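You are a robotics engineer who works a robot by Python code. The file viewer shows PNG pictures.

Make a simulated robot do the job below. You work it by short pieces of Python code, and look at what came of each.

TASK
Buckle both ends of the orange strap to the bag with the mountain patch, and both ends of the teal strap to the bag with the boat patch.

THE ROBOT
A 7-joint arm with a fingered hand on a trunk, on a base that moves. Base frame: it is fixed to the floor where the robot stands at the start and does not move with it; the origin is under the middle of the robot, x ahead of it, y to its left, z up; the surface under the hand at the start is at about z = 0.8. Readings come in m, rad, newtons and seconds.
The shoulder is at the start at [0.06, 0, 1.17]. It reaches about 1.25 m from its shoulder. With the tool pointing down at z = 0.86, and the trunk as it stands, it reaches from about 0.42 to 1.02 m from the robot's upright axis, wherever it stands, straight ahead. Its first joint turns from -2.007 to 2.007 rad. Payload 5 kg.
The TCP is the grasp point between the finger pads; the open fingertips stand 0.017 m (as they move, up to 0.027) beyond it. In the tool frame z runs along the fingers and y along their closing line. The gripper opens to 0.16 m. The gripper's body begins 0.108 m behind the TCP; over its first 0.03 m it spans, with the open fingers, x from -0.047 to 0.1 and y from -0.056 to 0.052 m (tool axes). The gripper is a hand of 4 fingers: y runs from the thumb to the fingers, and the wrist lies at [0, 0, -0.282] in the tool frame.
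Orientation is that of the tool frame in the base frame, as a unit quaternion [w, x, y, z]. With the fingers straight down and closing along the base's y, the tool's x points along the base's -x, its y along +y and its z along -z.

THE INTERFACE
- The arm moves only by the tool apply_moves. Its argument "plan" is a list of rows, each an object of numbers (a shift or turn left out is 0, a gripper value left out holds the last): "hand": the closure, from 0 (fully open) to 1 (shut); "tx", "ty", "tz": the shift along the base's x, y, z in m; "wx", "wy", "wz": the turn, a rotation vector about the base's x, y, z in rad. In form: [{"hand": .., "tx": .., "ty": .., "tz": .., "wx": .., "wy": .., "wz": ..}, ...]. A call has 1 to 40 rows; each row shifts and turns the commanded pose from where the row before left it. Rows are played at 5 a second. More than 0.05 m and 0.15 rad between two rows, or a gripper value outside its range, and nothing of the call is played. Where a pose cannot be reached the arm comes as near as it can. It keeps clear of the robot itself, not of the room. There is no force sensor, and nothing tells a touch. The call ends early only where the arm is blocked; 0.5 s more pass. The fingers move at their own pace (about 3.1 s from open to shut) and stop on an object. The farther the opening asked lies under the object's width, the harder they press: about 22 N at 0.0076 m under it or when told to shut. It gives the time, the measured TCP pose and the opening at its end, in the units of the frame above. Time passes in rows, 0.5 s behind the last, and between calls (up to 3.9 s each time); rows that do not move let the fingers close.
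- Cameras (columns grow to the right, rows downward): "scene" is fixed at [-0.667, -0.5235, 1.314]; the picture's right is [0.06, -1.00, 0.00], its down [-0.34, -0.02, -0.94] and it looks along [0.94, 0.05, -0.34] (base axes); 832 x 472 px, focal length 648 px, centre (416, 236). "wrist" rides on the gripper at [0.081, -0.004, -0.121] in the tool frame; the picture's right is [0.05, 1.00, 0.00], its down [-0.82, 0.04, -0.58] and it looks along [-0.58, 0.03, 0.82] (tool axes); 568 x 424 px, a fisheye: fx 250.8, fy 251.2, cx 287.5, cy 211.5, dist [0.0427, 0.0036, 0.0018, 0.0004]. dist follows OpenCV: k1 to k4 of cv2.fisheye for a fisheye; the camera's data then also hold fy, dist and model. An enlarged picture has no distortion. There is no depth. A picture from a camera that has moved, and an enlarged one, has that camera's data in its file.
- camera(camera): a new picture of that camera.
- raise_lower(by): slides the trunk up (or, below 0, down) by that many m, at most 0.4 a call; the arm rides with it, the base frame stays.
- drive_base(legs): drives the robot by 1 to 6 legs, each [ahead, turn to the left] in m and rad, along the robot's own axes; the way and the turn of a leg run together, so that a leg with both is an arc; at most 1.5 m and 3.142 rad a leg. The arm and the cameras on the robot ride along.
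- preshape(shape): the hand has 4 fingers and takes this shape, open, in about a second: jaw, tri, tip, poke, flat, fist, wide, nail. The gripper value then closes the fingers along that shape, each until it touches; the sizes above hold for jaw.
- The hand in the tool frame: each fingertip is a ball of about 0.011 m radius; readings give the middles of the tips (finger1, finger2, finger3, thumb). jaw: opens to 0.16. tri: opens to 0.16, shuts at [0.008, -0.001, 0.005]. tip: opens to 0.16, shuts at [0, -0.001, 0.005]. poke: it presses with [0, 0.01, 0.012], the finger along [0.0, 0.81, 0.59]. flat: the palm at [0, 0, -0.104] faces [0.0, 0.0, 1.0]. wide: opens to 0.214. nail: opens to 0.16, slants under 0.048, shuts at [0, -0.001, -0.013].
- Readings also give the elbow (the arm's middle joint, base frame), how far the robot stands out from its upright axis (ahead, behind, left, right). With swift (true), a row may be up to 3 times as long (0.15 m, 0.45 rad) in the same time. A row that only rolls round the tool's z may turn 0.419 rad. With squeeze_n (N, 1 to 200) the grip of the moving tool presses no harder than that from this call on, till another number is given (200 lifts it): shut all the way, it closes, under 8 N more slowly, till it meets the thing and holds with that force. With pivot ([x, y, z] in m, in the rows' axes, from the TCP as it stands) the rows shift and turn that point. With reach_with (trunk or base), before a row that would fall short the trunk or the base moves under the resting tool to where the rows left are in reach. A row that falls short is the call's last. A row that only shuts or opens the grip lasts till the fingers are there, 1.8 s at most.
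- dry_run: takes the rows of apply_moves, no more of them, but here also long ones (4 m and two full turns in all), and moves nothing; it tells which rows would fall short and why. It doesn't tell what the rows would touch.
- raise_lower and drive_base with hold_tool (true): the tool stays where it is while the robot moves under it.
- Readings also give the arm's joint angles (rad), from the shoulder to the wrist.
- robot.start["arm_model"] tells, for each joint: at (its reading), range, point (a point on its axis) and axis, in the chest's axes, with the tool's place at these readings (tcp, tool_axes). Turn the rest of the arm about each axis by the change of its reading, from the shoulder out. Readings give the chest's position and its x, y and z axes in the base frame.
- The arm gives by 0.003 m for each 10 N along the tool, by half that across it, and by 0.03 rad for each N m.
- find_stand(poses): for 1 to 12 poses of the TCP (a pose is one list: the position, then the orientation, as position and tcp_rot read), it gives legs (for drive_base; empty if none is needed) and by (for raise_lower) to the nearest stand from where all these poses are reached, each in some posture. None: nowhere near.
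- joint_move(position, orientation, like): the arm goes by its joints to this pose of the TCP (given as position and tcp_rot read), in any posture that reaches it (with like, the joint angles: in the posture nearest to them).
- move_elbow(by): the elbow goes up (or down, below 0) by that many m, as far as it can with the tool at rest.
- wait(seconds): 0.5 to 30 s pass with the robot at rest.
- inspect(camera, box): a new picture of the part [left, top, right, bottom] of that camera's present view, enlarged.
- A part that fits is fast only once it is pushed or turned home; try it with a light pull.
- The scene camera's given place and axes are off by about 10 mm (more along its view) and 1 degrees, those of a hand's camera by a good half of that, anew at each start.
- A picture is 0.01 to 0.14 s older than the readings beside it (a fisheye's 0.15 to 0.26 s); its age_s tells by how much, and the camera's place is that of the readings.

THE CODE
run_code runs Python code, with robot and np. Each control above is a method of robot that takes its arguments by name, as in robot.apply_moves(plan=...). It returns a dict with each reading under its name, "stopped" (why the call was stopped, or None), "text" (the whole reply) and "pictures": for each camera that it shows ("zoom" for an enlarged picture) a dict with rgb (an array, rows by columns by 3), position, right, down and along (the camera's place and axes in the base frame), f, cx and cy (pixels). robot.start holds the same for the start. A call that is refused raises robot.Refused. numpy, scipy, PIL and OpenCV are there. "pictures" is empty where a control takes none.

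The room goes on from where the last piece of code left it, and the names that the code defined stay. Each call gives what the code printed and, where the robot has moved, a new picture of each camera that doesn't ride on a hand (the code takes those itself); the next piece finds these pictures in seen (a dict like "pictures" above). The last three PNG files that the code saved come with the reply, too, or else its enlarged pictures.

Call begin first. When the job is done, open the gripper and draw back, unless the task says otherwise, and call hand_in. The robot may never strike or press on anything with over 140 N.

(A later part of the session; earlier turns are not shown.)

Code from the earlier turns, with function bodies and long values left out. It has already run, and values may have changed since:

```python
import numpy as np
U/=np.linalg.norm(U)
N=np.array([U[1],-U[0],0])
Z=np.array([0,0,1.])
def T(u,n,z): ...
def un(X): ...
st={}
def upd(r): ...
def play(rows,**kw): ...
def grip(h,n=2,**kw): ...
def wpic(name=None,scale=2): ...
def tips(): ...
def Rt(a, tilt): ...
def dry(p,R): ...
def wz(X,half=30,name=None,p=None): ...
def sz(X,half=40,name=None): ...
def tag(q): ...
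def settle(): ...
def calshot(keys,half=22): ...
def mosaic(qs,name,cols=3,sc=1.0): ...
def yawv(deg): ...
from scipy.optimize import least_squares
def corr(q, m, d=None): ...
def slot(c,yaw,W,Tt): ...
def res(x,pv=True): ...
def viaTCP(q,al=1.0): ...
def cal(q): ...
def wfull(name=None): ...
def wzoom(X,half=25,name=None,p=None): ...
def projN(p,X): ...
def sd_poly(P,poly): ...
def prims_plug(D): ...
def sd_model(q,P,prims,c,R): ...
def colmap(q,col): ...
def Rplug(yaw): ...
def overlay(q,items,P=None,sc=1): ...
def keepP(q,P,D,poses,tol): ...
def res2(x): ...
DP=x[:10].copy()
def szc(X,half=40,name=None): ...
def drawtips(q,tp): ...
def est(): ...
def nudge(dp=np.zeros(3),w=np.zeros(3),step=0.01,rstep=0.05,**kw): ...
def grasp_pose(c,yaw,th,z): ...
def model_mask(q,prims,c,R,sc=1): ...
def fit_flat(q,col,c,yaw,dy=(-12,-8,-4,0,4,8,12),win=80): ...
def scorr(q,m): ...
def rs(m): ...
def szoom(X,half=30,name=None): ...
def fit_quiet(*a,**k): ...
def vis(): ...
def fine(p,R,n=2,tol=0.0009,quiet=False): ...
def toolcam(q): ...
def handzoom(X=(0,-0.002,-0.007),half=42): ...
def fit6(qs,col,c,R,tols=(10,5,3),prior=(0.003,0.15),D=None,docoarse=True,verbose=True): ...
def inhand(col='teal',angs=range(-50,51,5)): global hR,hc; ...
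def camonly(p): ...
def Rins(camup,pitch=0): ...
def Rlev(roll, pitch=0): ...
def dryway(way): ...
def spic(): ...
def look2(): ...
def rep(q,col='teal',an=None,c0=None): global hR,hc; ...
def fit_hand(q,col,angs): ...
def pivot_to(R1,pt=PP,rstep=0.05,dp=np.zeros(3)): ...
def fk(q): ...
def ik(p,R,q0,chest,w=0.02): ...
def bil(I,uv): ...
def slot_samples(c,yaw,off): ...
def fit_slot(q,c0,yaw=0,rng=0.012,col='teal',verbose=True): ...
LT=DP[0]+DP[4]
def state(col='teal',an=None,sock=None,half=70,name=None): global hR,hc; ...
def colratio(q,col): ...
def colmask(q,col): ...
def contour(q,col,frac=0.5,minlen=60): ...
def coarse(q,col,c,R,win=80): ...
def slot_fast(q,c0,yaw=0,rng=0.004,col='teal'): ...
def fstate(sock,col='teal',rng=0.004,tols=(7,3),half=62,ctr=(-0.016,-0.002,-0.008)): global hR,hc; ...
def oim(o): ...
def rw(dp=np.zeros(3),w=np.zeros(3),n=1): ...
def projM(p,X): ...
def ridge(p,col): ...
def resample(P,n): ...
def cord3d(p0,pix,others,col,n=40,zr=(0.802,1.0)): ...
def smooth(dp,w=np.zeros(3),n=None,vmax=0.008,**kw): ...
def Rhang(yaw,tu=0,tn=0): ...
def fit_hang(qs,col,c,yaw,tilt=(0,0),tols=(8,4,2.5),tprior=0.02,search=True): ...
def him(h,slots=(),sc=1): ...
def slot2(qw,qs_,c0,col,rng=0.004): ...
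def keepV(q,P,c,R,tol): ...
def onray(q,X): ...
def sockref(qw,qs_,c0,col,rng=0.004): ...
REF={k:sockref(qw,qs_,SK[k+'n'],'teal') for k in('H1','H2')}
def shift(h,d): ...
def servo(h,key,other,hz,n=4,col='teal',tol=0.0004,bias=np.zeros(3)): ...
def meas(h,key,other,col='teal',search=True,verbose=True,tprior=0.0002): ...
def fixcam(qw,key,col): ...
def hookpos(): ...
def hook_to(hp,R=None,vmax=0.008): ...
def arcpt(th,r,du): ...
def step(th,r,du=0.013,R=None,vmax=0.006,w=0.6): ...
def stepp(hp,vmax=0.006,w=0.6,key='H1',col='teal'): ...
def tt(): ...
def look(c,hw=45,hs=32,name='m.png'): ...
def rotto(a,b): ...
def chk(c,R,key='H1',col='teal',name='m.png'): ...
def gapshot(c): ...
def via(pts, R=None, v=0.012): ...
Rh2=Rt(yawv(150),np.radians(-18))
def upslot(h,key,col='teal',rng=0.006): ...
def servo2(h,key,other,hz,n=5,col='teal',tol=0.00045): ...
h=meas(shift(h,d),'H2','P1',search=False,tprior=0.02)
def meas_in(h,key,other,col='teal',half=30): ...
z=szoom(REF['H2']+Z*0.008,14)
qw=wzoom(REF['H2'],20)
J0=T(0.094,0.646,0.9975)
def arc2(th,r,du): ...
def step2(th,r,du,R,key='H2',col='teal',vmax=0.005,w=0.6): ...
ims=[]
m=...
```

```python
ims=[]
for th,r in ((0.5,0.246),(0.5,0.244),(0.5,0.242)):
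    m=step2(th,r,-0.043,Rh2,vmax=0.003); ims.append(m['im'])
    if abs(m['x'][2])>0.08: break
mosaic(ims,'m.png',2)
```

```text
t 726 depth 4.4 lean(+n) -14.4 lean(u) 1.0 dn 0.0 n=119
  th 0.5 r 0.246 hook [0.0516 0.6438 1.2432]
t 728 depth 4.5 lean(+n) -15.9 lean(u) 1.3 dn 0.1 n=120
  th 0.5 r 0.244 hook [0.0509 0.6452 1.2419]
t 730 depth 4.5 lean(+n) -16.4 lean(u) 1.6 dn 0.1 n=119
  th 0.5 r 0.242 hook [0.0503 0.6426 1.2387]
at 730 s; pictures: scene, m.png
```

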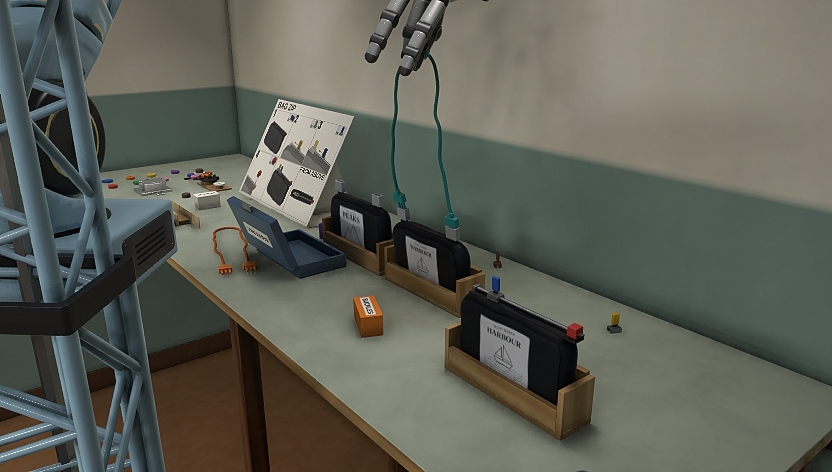

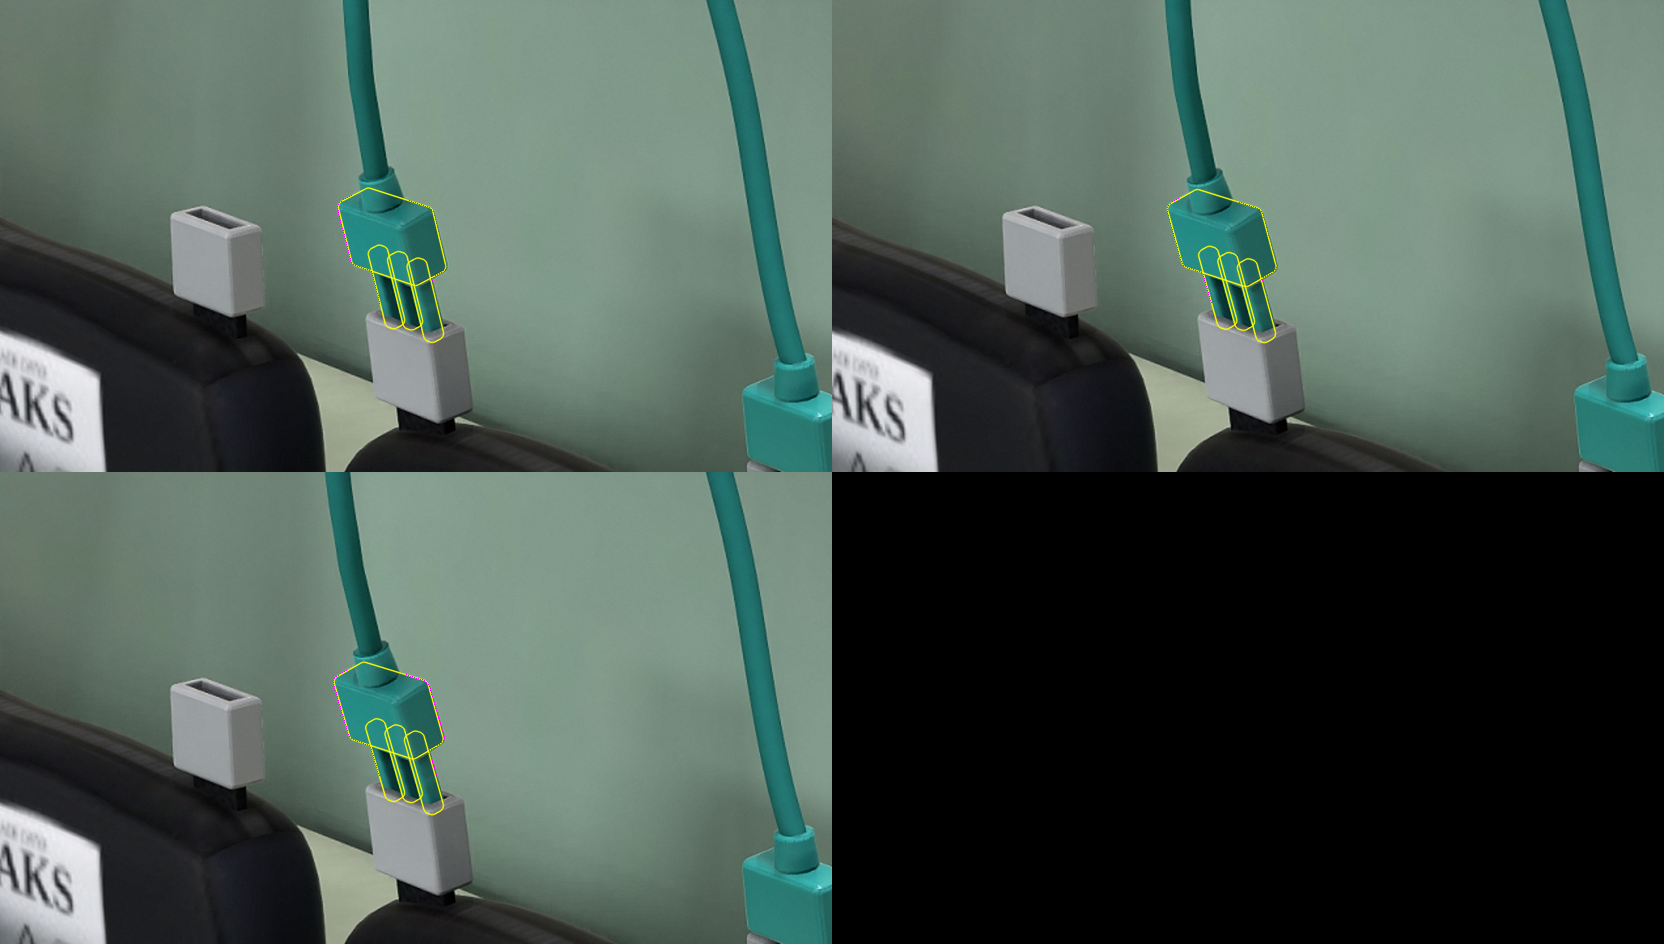

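```python
J0=T(0.094,0.635,0.9955)
ims=[]
for th,r,yw,tl in ((4,0.243,153,-17),(11,0.242,158,-15),(20,0.241,165,-12),(30,0.239,173,-8)):
    m=step2(th,r,-0.042,Rt(yawv(yw),np.radians(tl))); ims.append(m['im'])
    if abs(m['x'][2])>0.08 or m['x'][0]<0.0032 or abs(m['x'][1])>0.34: break
mosaic(ims,'m.png',2)
```

```text
t 733 depth 4.7 lean(+n) -12.2 lean(u) 9.1 dn 0.4 n=120
  th 4 r 0.243 hook [0.0526 0.6188 1.239 ]
at 733 s; pictures: scene, m.png
```

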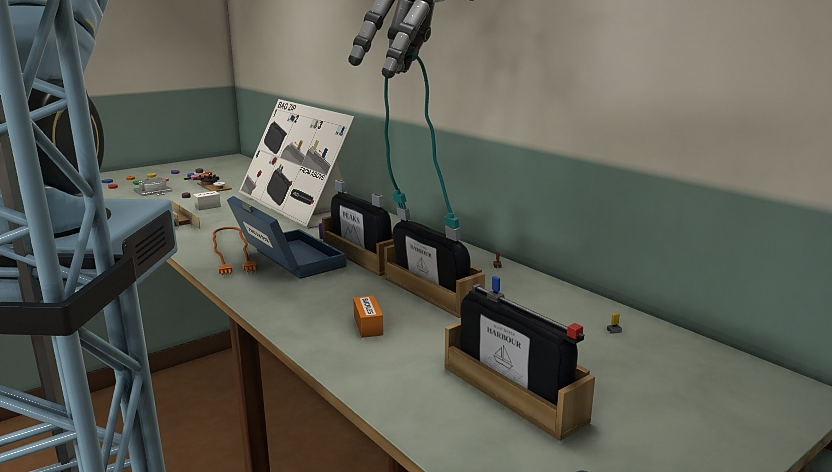

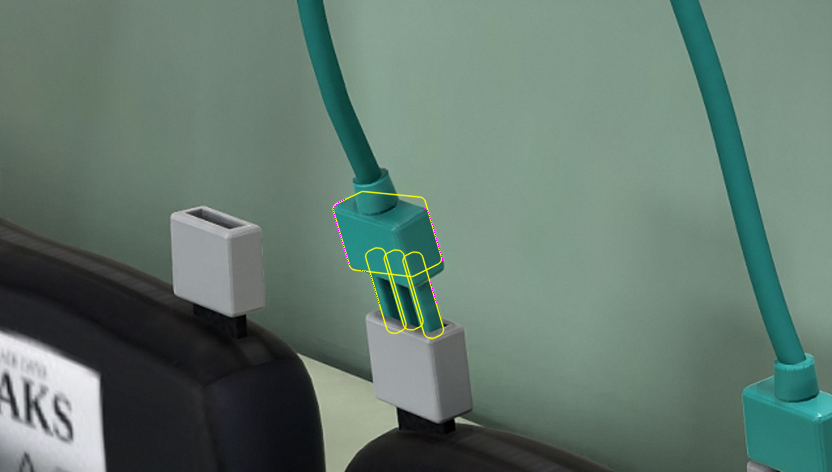

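```python
XL=[np.array([0.0045,-0.28,-0.02,0.])]
def meas_in(h,key,other,col='teal',half=30):
    qs_=szoom(REF[key]+Z*0.02,half); P=contour(qs_,col,minlen=30); pr=prims_plug(DP)
    def pose(x):
        R=Rhang(0,x[1],x[2]); return REF[key]+N*x[3]-Z*x[0]-R[:,0]*LT,R
    best=None
    for k,x in enumerate([XL[0]]+[np.array([0.004,*t]) for t in[(0,0,0),(-0.25,0,-0.004),(-0.2,-0.3,0),(-0.2,0.3,0)]]):
        for tol in((6,3) if k==0 else (16,6,3)):
            K=keepV(qs_,P,*pose(x),tol); K=K[K[:,1]<projN(qs_,REF[key]+Z*0.003)[0][0,1]]
            if len(K)<20: break
            so=least_squares(lambda x: np.r_[sd_model(qs_,K,pr,*pose(x)),x[2]/0.03,x[3]/0.003],x,x_scale=[1e-3,.02,.02,1e-3],loss='cauchy',max_nfev=10); x=so.x
        sc=np.sum(np.abs(sd_model(qs_,P,pr,*pose(x)))<1.2)*(1.15 if k==0 else 1)
        if best is None or sc>best[0]: best=(sc,x,K)
    sc,x,K=best; XL[0]=x; c,R=pose(x); print('t %.0f depth %.1f lean(+n) %.1f lean(u) %.1f dn %.1f n=%d'%(st['r']['time'],x[0]*1000,np.degrees(x[1]),np.degrees(-x[2]),x[3]*1000,sc))
    return dict(c=c,R=R,x=x,J=c-R[:,0]*(DP[0]+0.008),im=overlay(qs_,[(pr,c,R)],K))
m=meas_in(None,'H2',None); ims=[m['im']]
for th,r,yw,tl in ((11,0.242,158,-15),(20,0.241,165,-12),(30,0.239,173,-8)):
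    if abs(m['x'][2])>0.08 or m['x'][0]<0.0032 or abs(m['x'][1])>0.34: break
    m=step2(th,r,-0.042,Rt(yawv(yw),np.radians(tl))); ims.append(m['im'])
mosaic(ims,'m.png',2)
```

```text
t 733 depth 4.5 lean(+n) -16.3 lean(u) 1.9 dn 0.1 n=138
t 735 depth 4.5 lean(+n) -15.9 lean(u) 2.4 dn 0.1 n=140
  th 11 r 0.242 hook [0.0527 0.5882 1.2329]
t 739 depth 4.4 lean(+n) -15.2 lean(u) 3.2 dn 0.2 n=157
  th 20 r 0.241 hook [0.0515 0.5531 1.2221]
t 743 depth 4.7 lean(+n) -15.5 lean(u) 23.3 dn 1.4 n=151
  th 30 r 0.239 hook [0.052  0.5147 1.203 ]
at 743 s; pictures: scene, m.png
```

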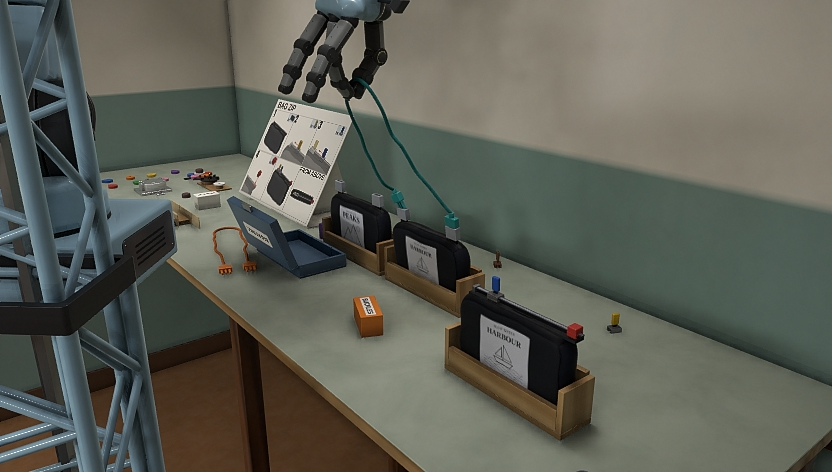

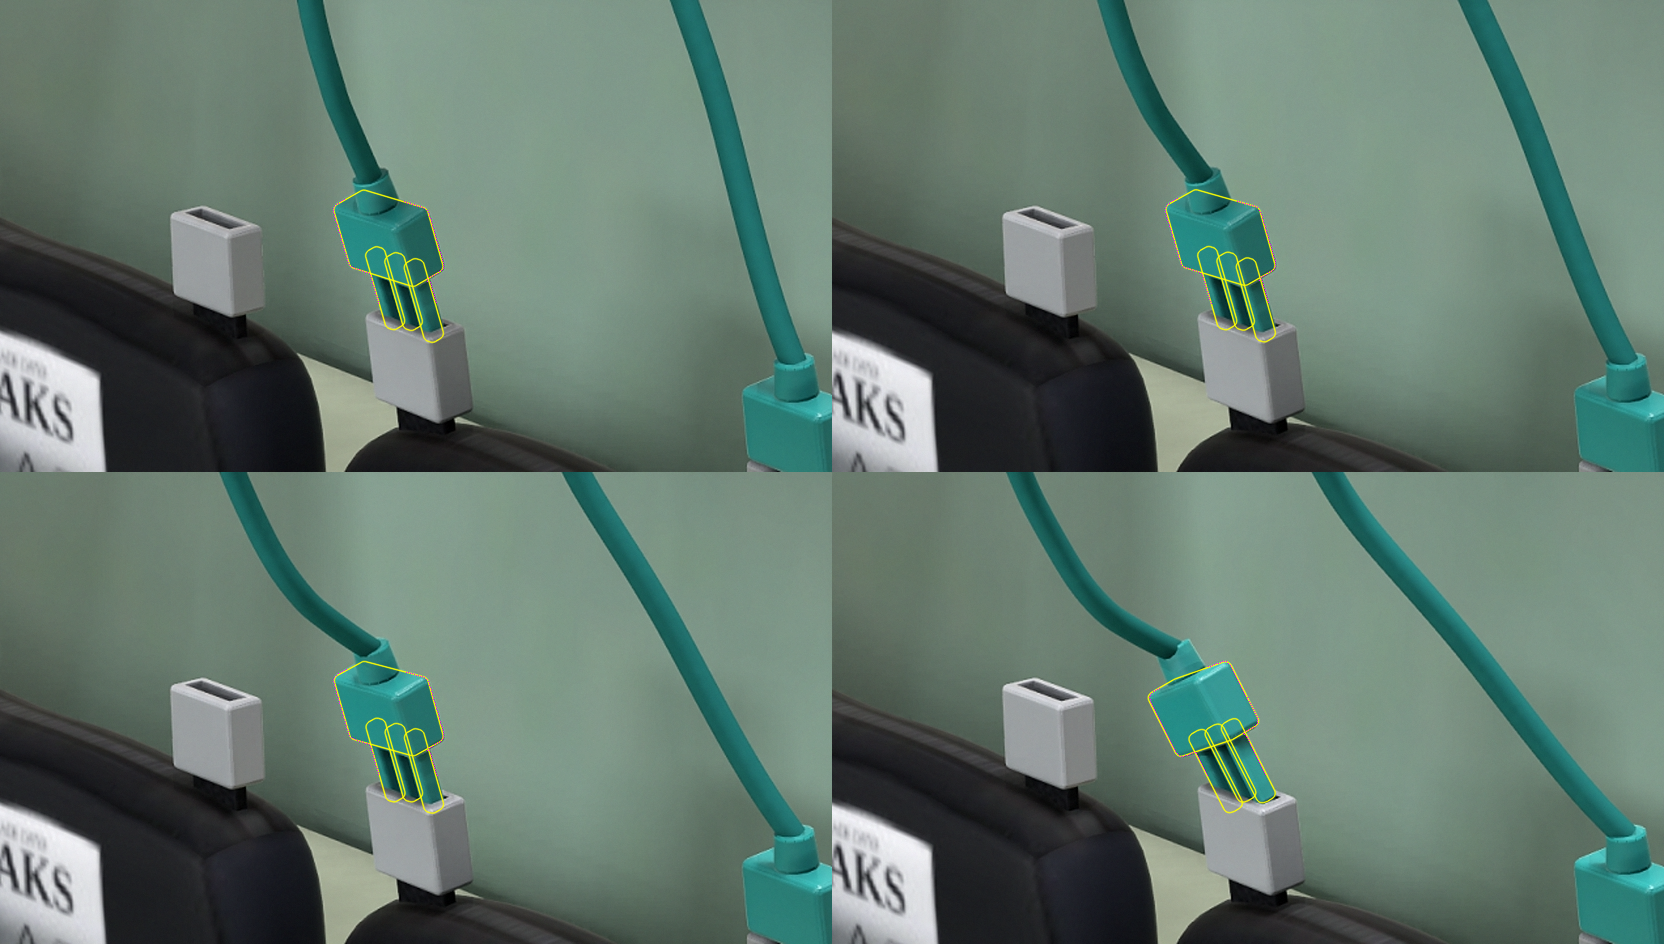

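```python
ims=[]; Rc_=Rt(yawv(173),np.radians(-8))
for th,r,du in ((30,0.241,-0.052),(30,0.242,-0.062),(30,0.243,-0.070)):
    m=step2(th,r,du,Rc_,vmax=0.003); ims.append(m['im'])
    if abs(m['x'][2])<0.07 or m['x'][0]<0.0032: break
mosaic(ims,'m.png',2)
q=wfull('w.png')
```

```text
t 745 depth 4.8 lean(+n) -16.6 lean(u) 22.9 dn 1.5 n=170
  th 30 r 0.241 hook [0.0419 0.5144 1.2033]
t 747 depth 4.8 lean(+n) -19.4 lean(u) 20.4 dn 1.5 n=172
  th 30 r 0.242 hook [0.0307 0.5145 1.205 ]
t 749 depth 4.3 lean(+n) -25.1 lean(u) 15.2 dn 1.4 n=164
  th 30 r 0.243 hook [0.025  0.5132 1.2061]
at 749 s; pictures: scene, m.png, w.png
```

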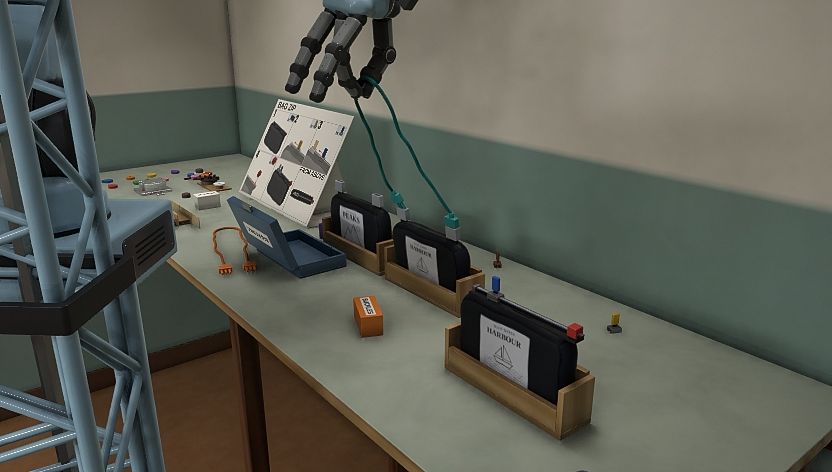

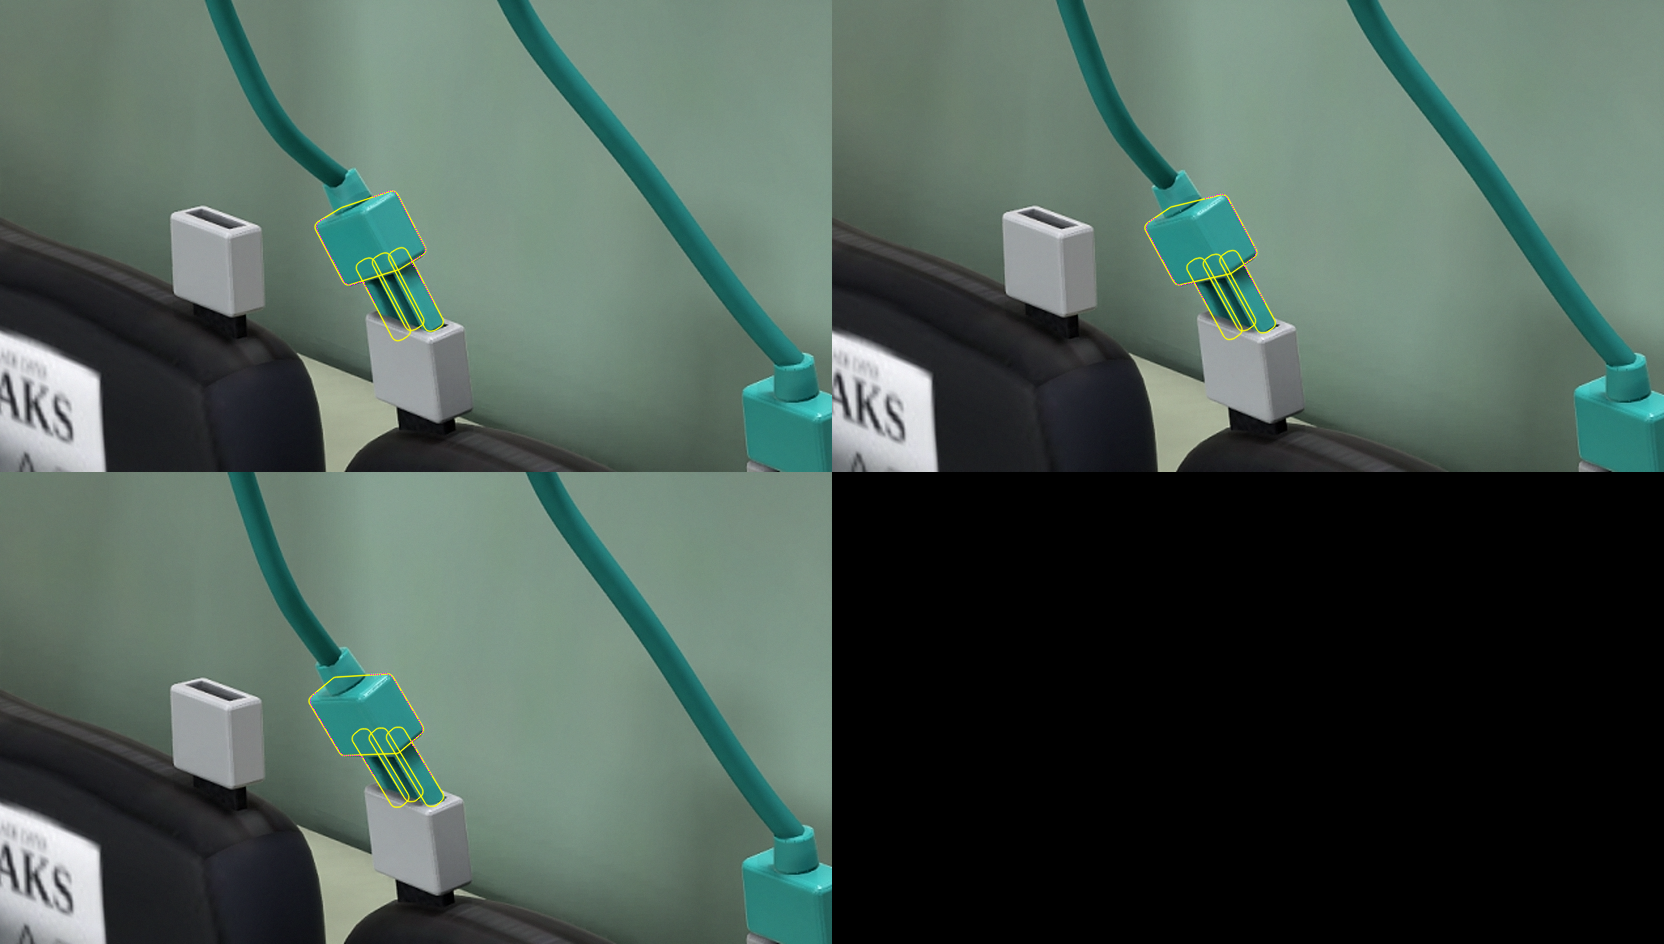

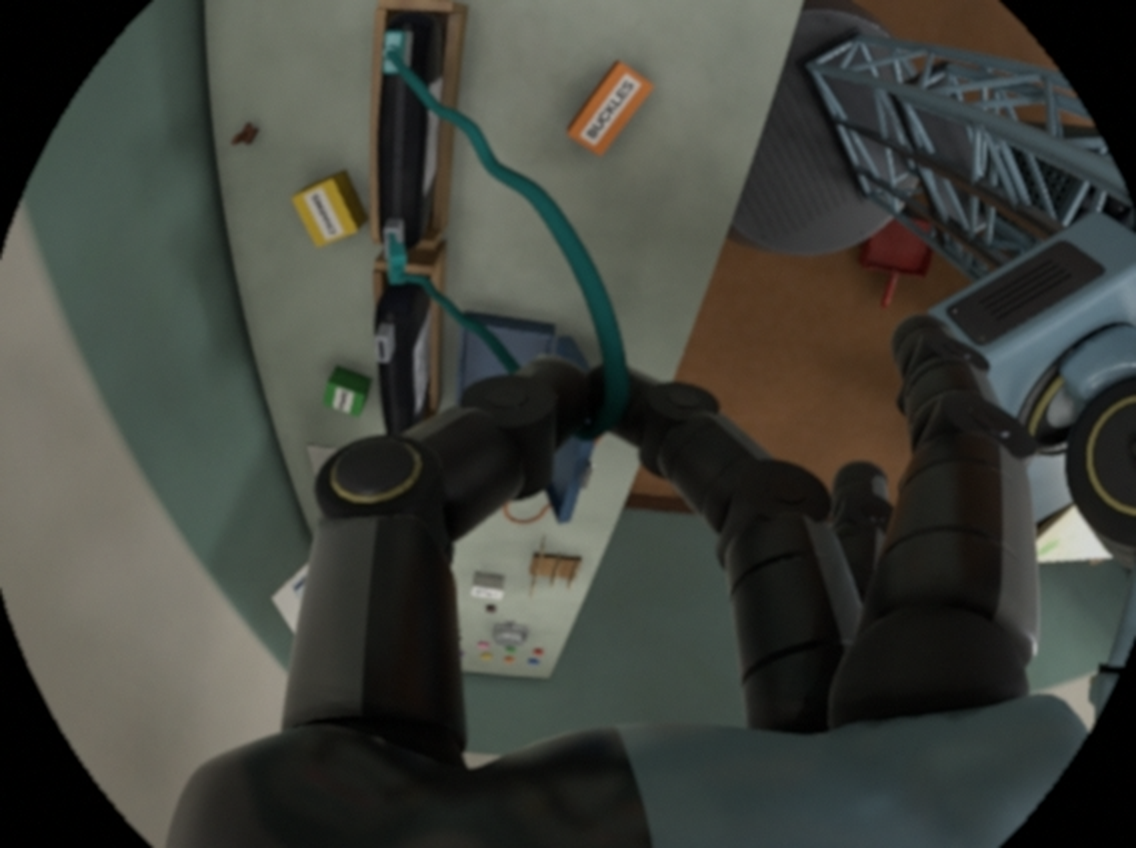

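```python
def step3(th,ch,du,R,**k): return step2(th,round(float(np.sqrt(ch*ch-du*du)),4),du,R,**k)
ims=[]
for th,ch,du in ((22,0.252,-0.068),(14,0.252,-0.066),(7,0.252,-0.064)):
    m=step3(th,ch,du,Rc_,vmax=0.004); ims.append(m['im'])
    if abs(m['x'][2])<0.05 or m['x'][0]<0.003: break
mosaic(ims,'m.png',2)
```

```text
t 753 depth 3.8 lean(+n) -29.8 lean(u) 12.7 dn 1.2 n=159
  th 22 r 0.2427 hook [0.0258 0.5439 1.2198]
t 756 depth 3.8 lean(+n) -29.8 lean(u) 12.7 dn 1.2 n=0
  th 14 r 0.2432 hook [0.0283 0.5774 1.2301]
t 760 depth 2.9 lean(+n) 0.2 lean(u) 16.2 dn -2.0 n=38
  th 7 r 0.2437 hook [0.0314 0.6048 1.2387]
at 760 s; pictures: scene, m.png
```

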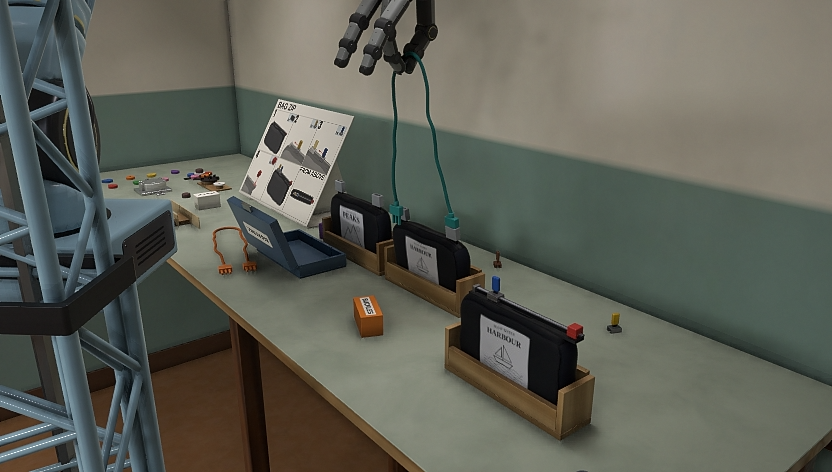

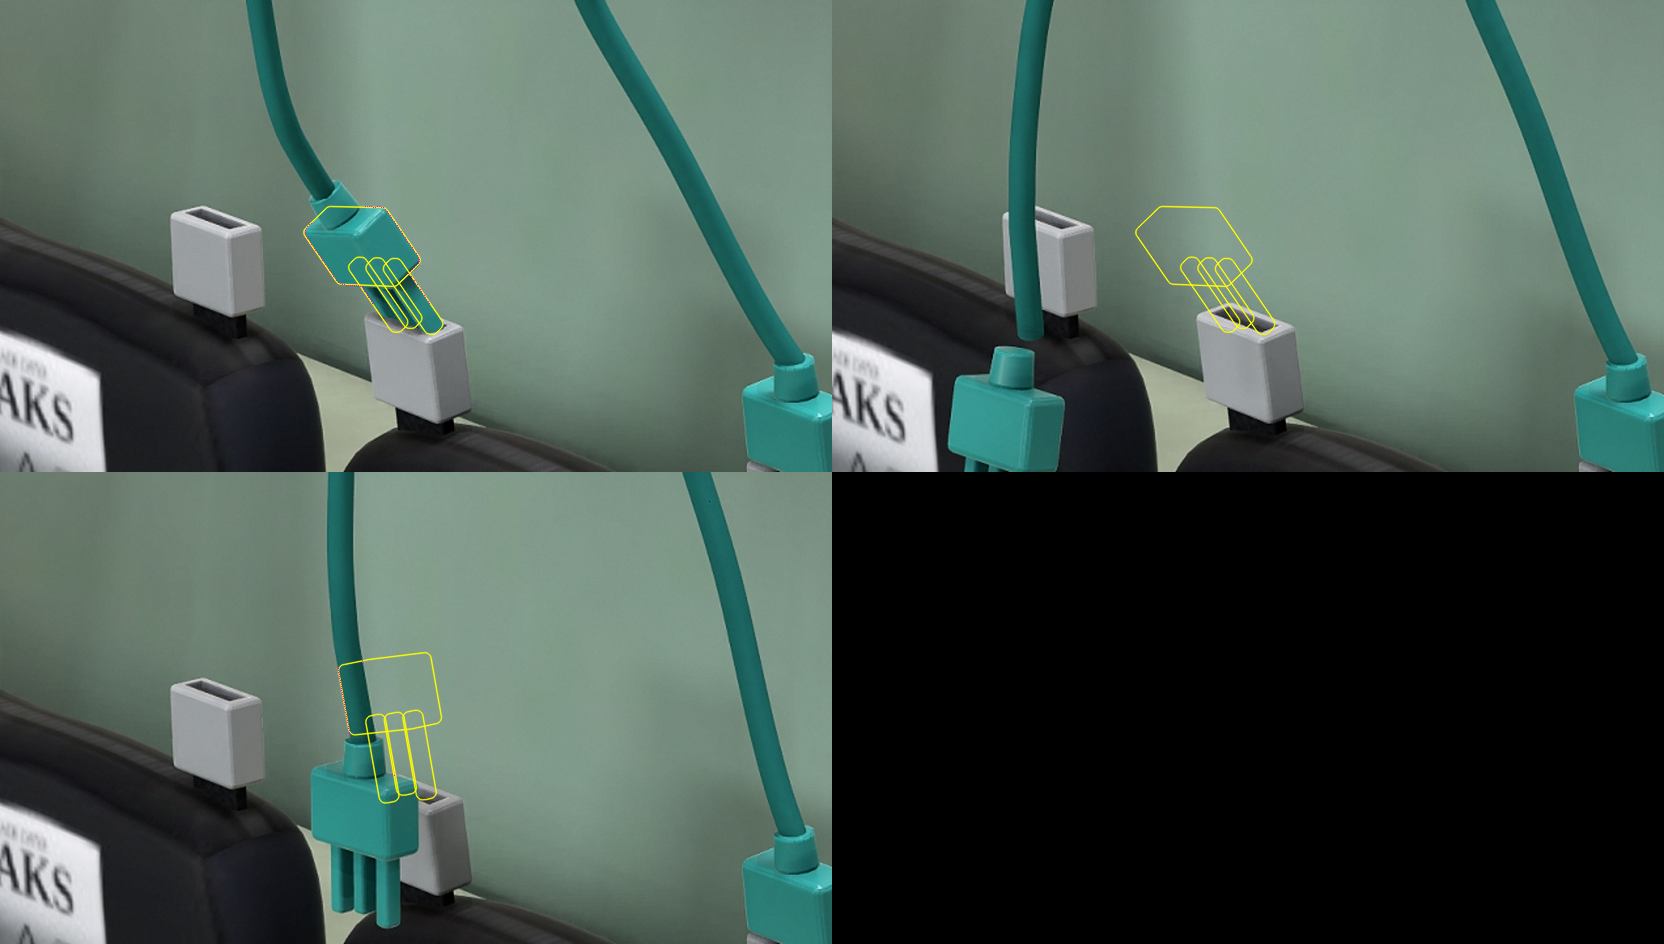

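```python
Rh2=Rt(yawv(160),np.radians(-18))
via([T(0.04,0.605,1.25),T(0.05,0.625,1.252)],Rh2,v=0.004); upd(robot.wait(seconds=3))
h['c']=T(0.093,0.61,0.99); h['yaw']=-8
qw=wzoom(T(0.13,0.635,0.965),48); qs_=szoom(T(0.10,0.63,0.975),36)
h=fit_hang([qw,qs_],'teal',h['c'],h['yaw'],tprior=0.0002)
h=meas(h,'H2','P1'); h=upslot(h,'H2',rng=0.006)
mosaic(him(h,[REF['H2']]),'m.png',2); print(un(hookpos()))
```

```text
t 767 tip-H2 [  5.2 -43.4   7.5] yaw -12.8 tilt [ 0. -0.] mad 0.26 camfix [-0.9  0.2  0. ] (0.74)
  slot H2 [0.0935 0.6455 0.9578] moved [-0.5 -1.2 -0.6]
  tip-slot [  5.7 -42.2   8.1]
[0.0482 0.624  1.2524]
at 767 s; pictures: scene, m.png
```

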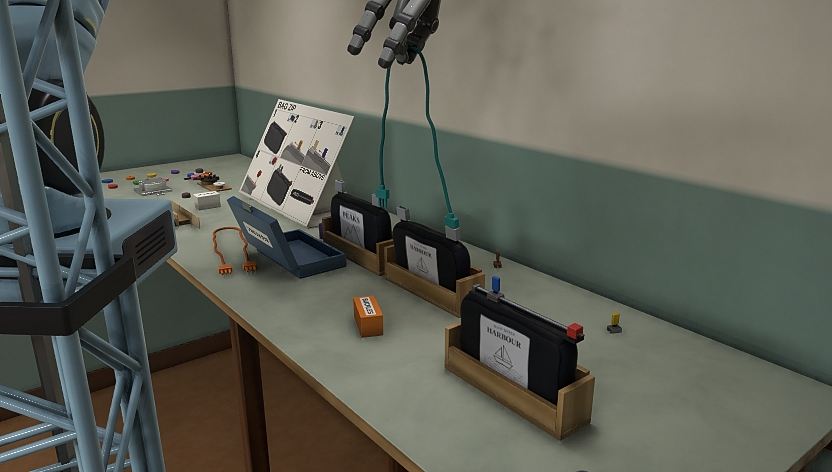

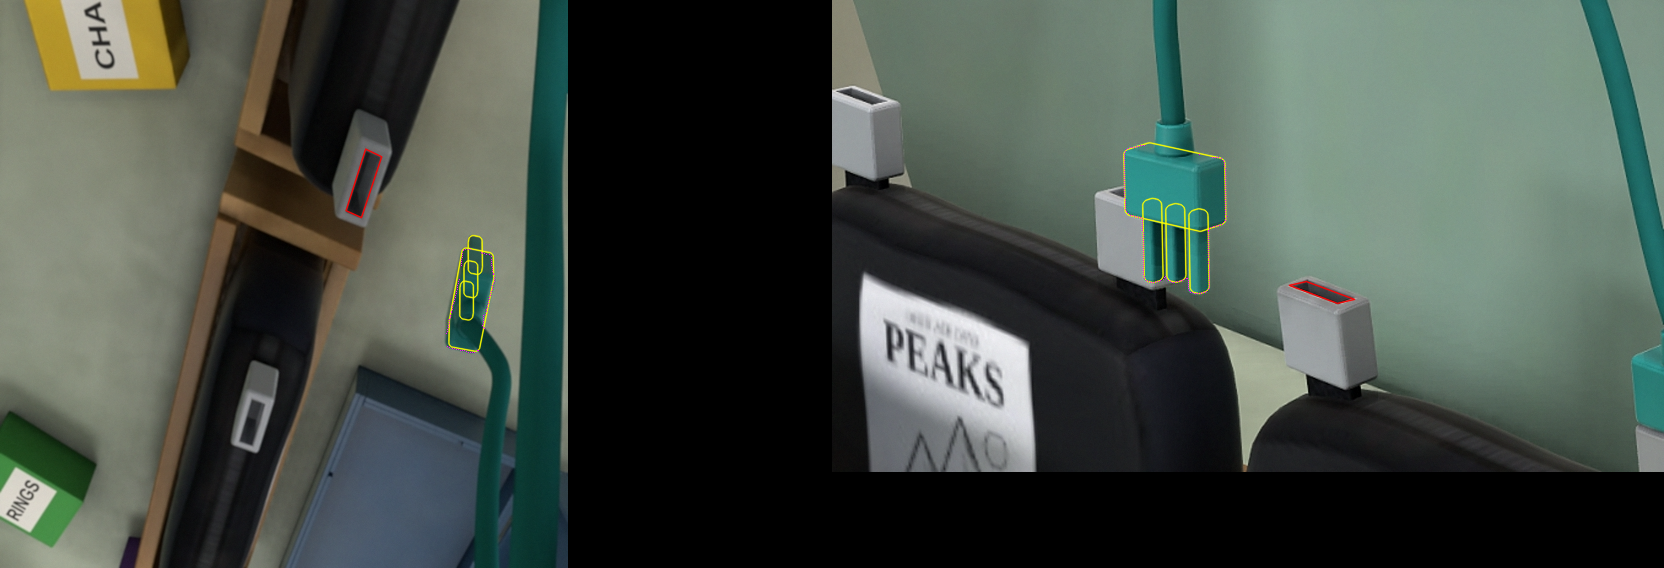

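```python
d=REF['H2']+T(0,-0.018,-0.006)-h['tip']; d[2]*=0.8; smooth(d,vmax=0.003); upd(robot.wait(seconds=2.5))
h=meas(shift(h,d),'H2','P1')
d=REF['H2']+T(0,-0.012,-0.009)-h['tip']; d[2]*=0.7; smooth(d,vmax=0.002); upd(robot.wait(seconds=2))
h=meas(shift(h,d),'H2','P1')
d=REF['H2']+T(0,0.002,-0.009)-h['tip']; d[2]=0; smooth(d,vmax=0.002); upd(robot.wait(seconds=2))
z=szoom(REF['H2']+Z*0.01,24)
smooth(-N*0.014,vmax=0.002); upd(robot.wait(seconds=2.5))
h['yaw']=0; h=meas(shift(h,d-N*0.014),'H2','P1'); h=upslot(h,'H2',rng=0.006)
mosaic(him(h,[REF['H2']])+[z['rgb']],'m.png',2); print(un(hookpos()))
```

```text
t 773 tip-H2 [-10.9 -16.8  -9.1] yaw -7.1 tilt [-0. -0.] mad 0.50 camfix [-1.8  0.7  0. ] (0.73)
t 780 tip-H2 [-3.4 -9.4 -8.7] yaw -7.1 tilt [-0. -0.] mad 0.33 camfix [-0.2  0.8  0. ] (0.74)
t 792 tip-H2 [ 1.7 -9.1 -8.9] yaw 0.4 tilt [-0. -0.] mad 0.29 camfix [-0.1 -0.3  0. ] (0.74)
  slot H2 [0.0935 0.6456 0.9579] moved [0.  0.1 0. ]
  tip-slot [ 1.7 -9.2 -8.9]
[0.0568 0.6515 1.24  ]
at 794 s; pictures: scene, m.png
```

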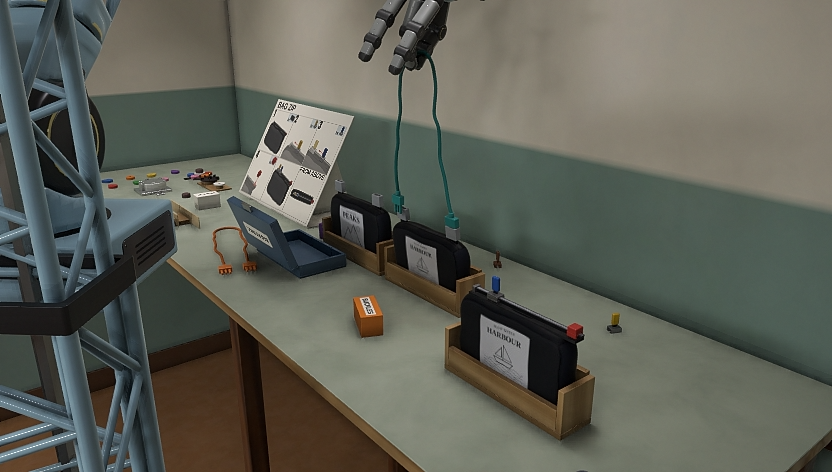

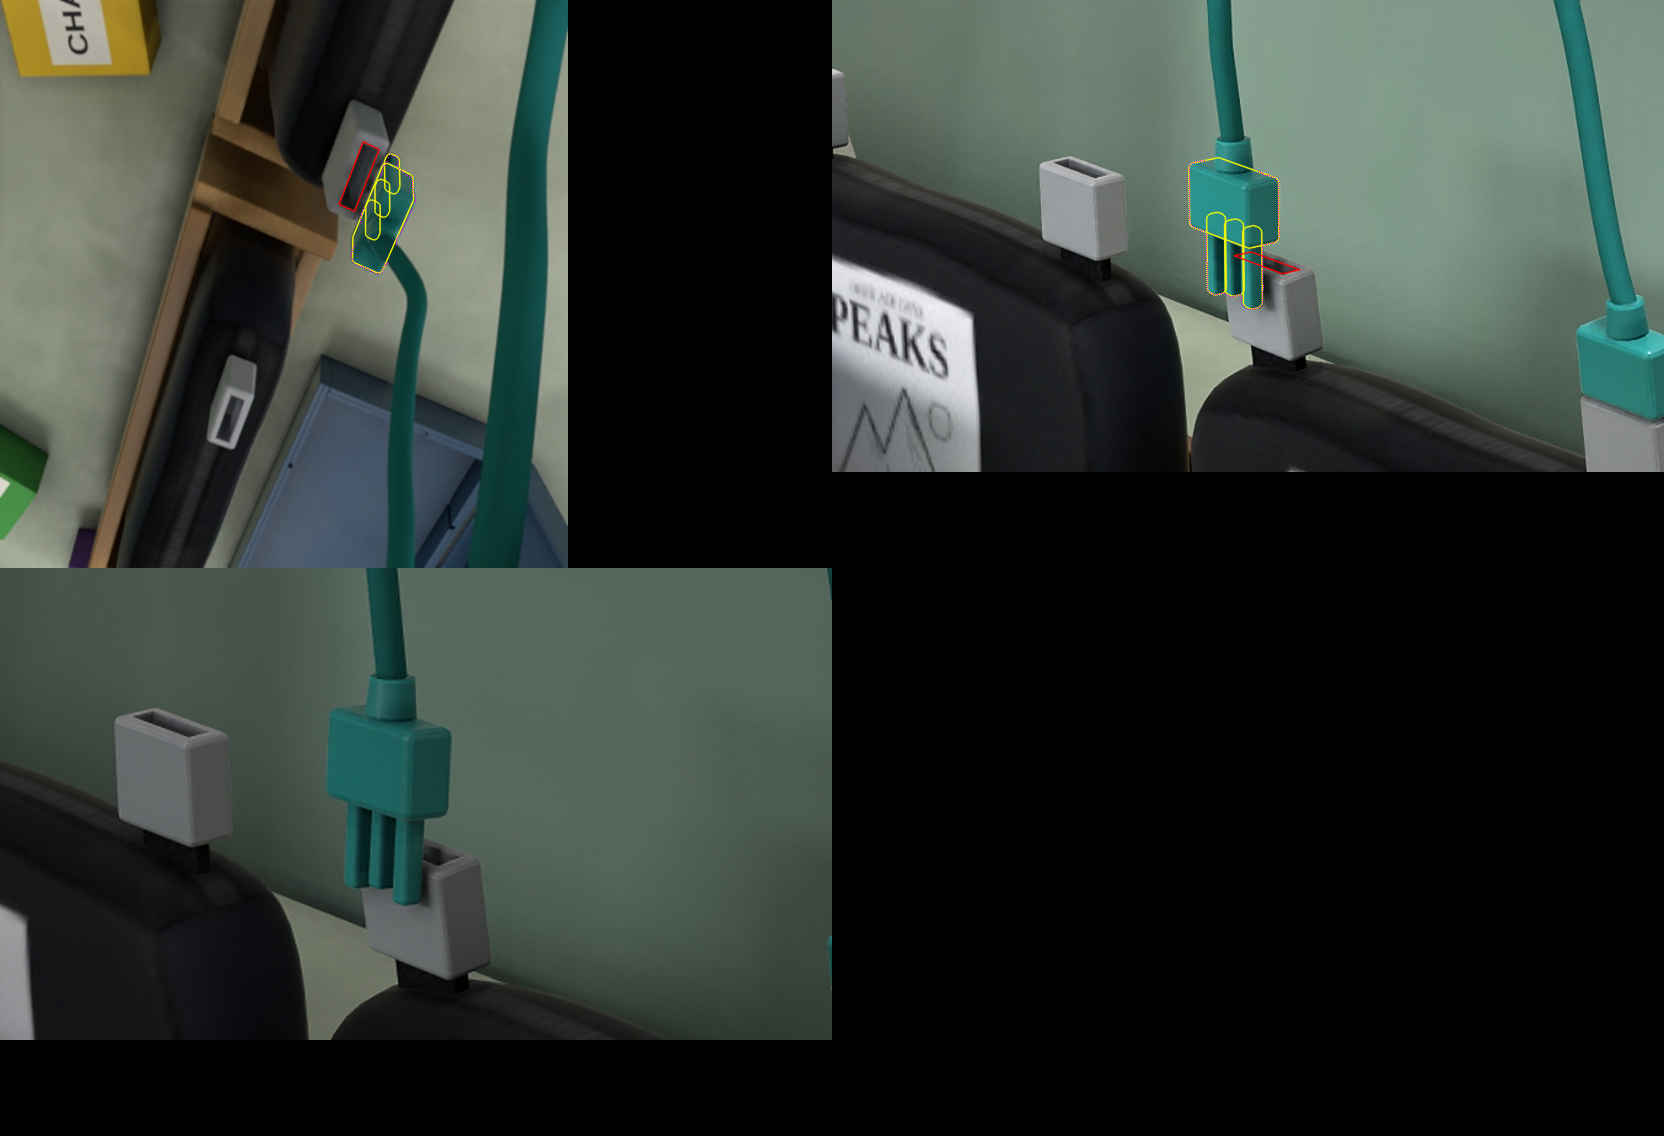

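```python
smooth(Z*0.028-N*0.002-U*0.004,vmax=0.003); upd(robot.wait(seconds=2))
h=meas(shift(h,Z*0.045+U*0.008),'H2','P1'); print(un(hookpos()))
dz=0.012-h['d'][2]; d=Z*dz*0.9+N*(-h['d'][1]); smooth(d,vmax=0.003); upd(robot.wait(seconds=2))
h=meas(shift(h,d-U*0.012),'H2','P1'); print(un(hookpos())); h=upslot(h,'H2',rng=0.007)
mosaic(him(h,[REF['H2']]),'m.png',2)
```

```text
t 801 tip-H2 [16.4 -4.5 25. ] yaw 1.4 tilt [-0. -0.] mad 0.33 camfix [-0.4 -0.8  0. ] (0.74)
[0.0529 0.6495 1.2685]
t 805 tip-H2 [13.8 -0.7 12.3] yaw 1.6 tilt [ 0. -0.] mad 0.34 camfix [-1.1 -0.   0. ] (0.74)
[0.0532 0.6533 1.2562]
  slot H2 [0.0963 0.6484 0.9584] moved [2.8 2.8 0.5]
  tip-slot [11.  -3.5 11.8]
at 805 s; pictures: scene, m.png
```

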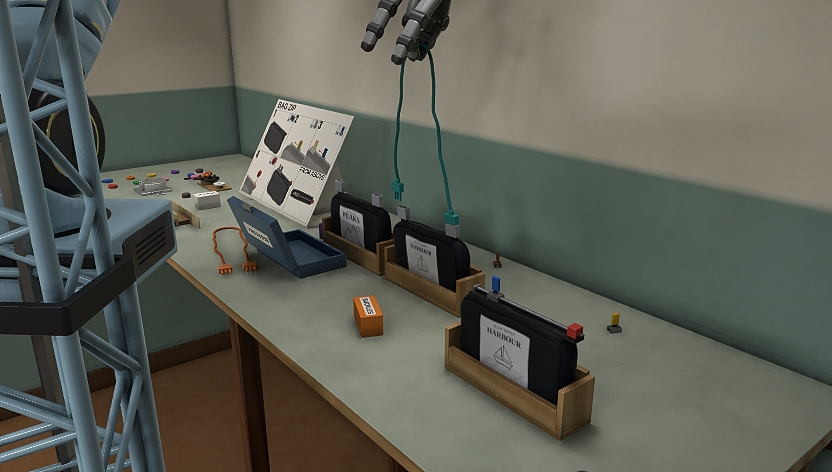

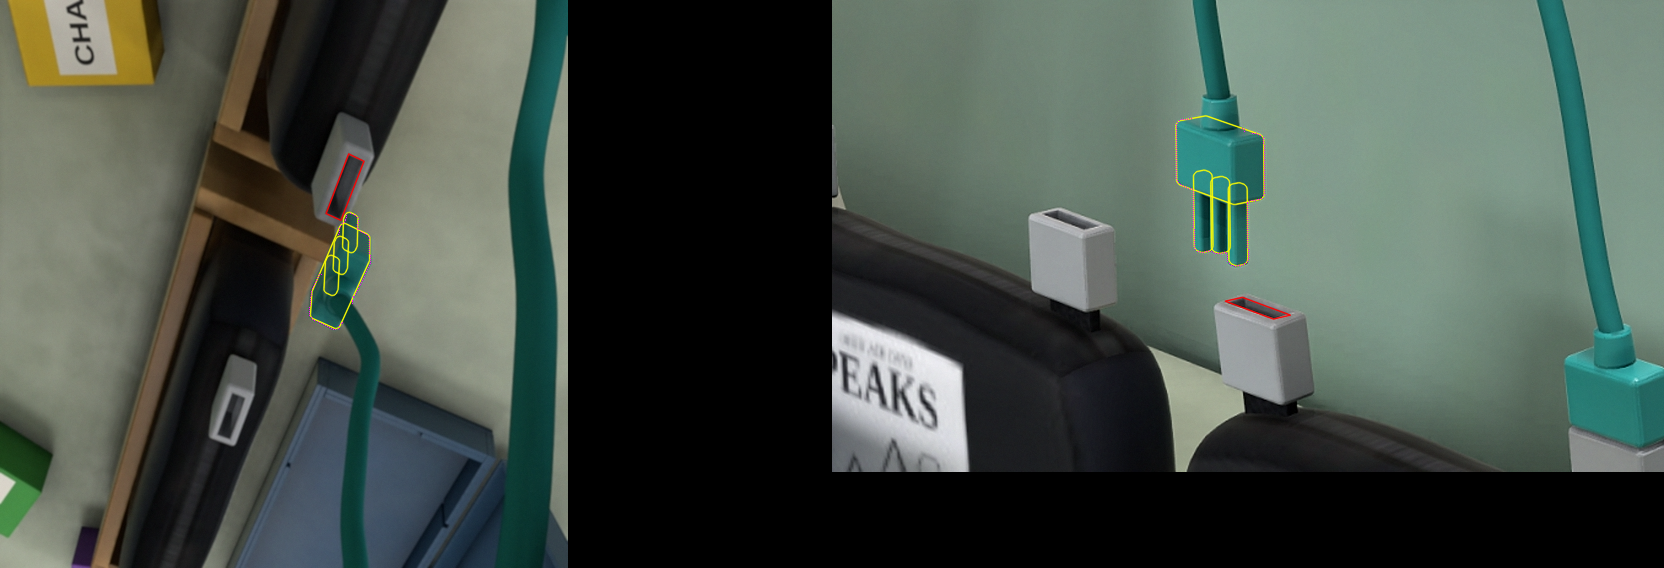

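```python
d=-Z*0.007+N*0.002; smooth(d,vmax=0.002); upd(robot.wait(seconds=2))
h=meas(shift(h,d-U*0.005),'H2','P1'); print(un(hookpos())); h=upslot(h,'H2',rng=0.005)
h=servo2(h,'H2','P1',0.002,n=6); print(un(hookpos()))
mosaic(him(h,[REF['H2']]),'m.png',2)
```

```text
t 809 tip-H2 [ 9.2 -3.2  4.1] yaw 0.8 tilt [-0. -0.] mad 0.31 camfix [-1.1  0.4  0. ] (0.76)
[0.0535 0.6544 1.2509]
  slot H2 [0.0924 0.6458 0.9579] moved [-3.9 -2.6 -0.5]
  tip-slot [13.1 -0.7  4.5]
t 812 tip-H2 [-3.1  0.4 -0. ] yaw 0.9 tilt [0. 0.] mad 0.76 camfix [0.2 0.7 0. ] (0.74)
  slot H2 [0.0933 0.646  0.9574] moved [ 0.9  0.2 -0.5]
  tip-slot [-4.   0.2  0.5]
t 816 tip-H2 [-3.3 -0.7  2.5] yaw -0.1 tilt [-0. -0.] mad 0.32 camfix [-1.8 -0.2  0. ] (0.75)
  slot H2 [0.0927 0.6455 0.9577] moved [-0.6 -0.5  0.3]
  tip-slot [-2.7 -0.2  2.1]
t 819 tip-H2 [-0.8  0.7  0.8] yaw -0.1 tilt [-0. -0.] mad 0.31 camfix [-1.2  0.4  0. ] (0.75)
  slot H2 [0.0938 0.6465 0.9572] moved [ 1.1  1.  -0.5]
  tip-slot [-1.9 -0.3  1.3]
t 822 tip-H2 [ 0.1 -0.7  3. ] yaw -0.1 tilt [-0. -0.] mad 0.30 camfix [-1.5  0.3  0. ] (0.75)
  slot H2 [0.0922 0.6451 0.9579] moved [-1.6 -1.3  0.7]
  tip-slot [1.6 0.6 2.3]
t 825 tip-H2 [1.2 0.5 2.8] yaw 0.1 tilt [-0. -0.] mad 0.34 camfix [-0.4  0.6  0. ] (0.74)
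  slot H2 [0.0922 0.6452 0.9578] moved [ 0.   0.1 -0.1]
  tip-slot [1.1 0.4 2.9]
t 828 tip-H2 [-0.7  0.3  1.3] yaw -0.0 tilt [-0. -0.] mad 0.24 camfix [-0.3  0.   0. ] (0.72)
  slot H2 [0.0936 0.6464 0.9573] moved [ 1.4  1.2 -0.5]
  tip-slot [-2.1 -0.8  1.8]
[0.0436 0.6553 1.2485]
at 828 s; pictures: scene, m.png
```

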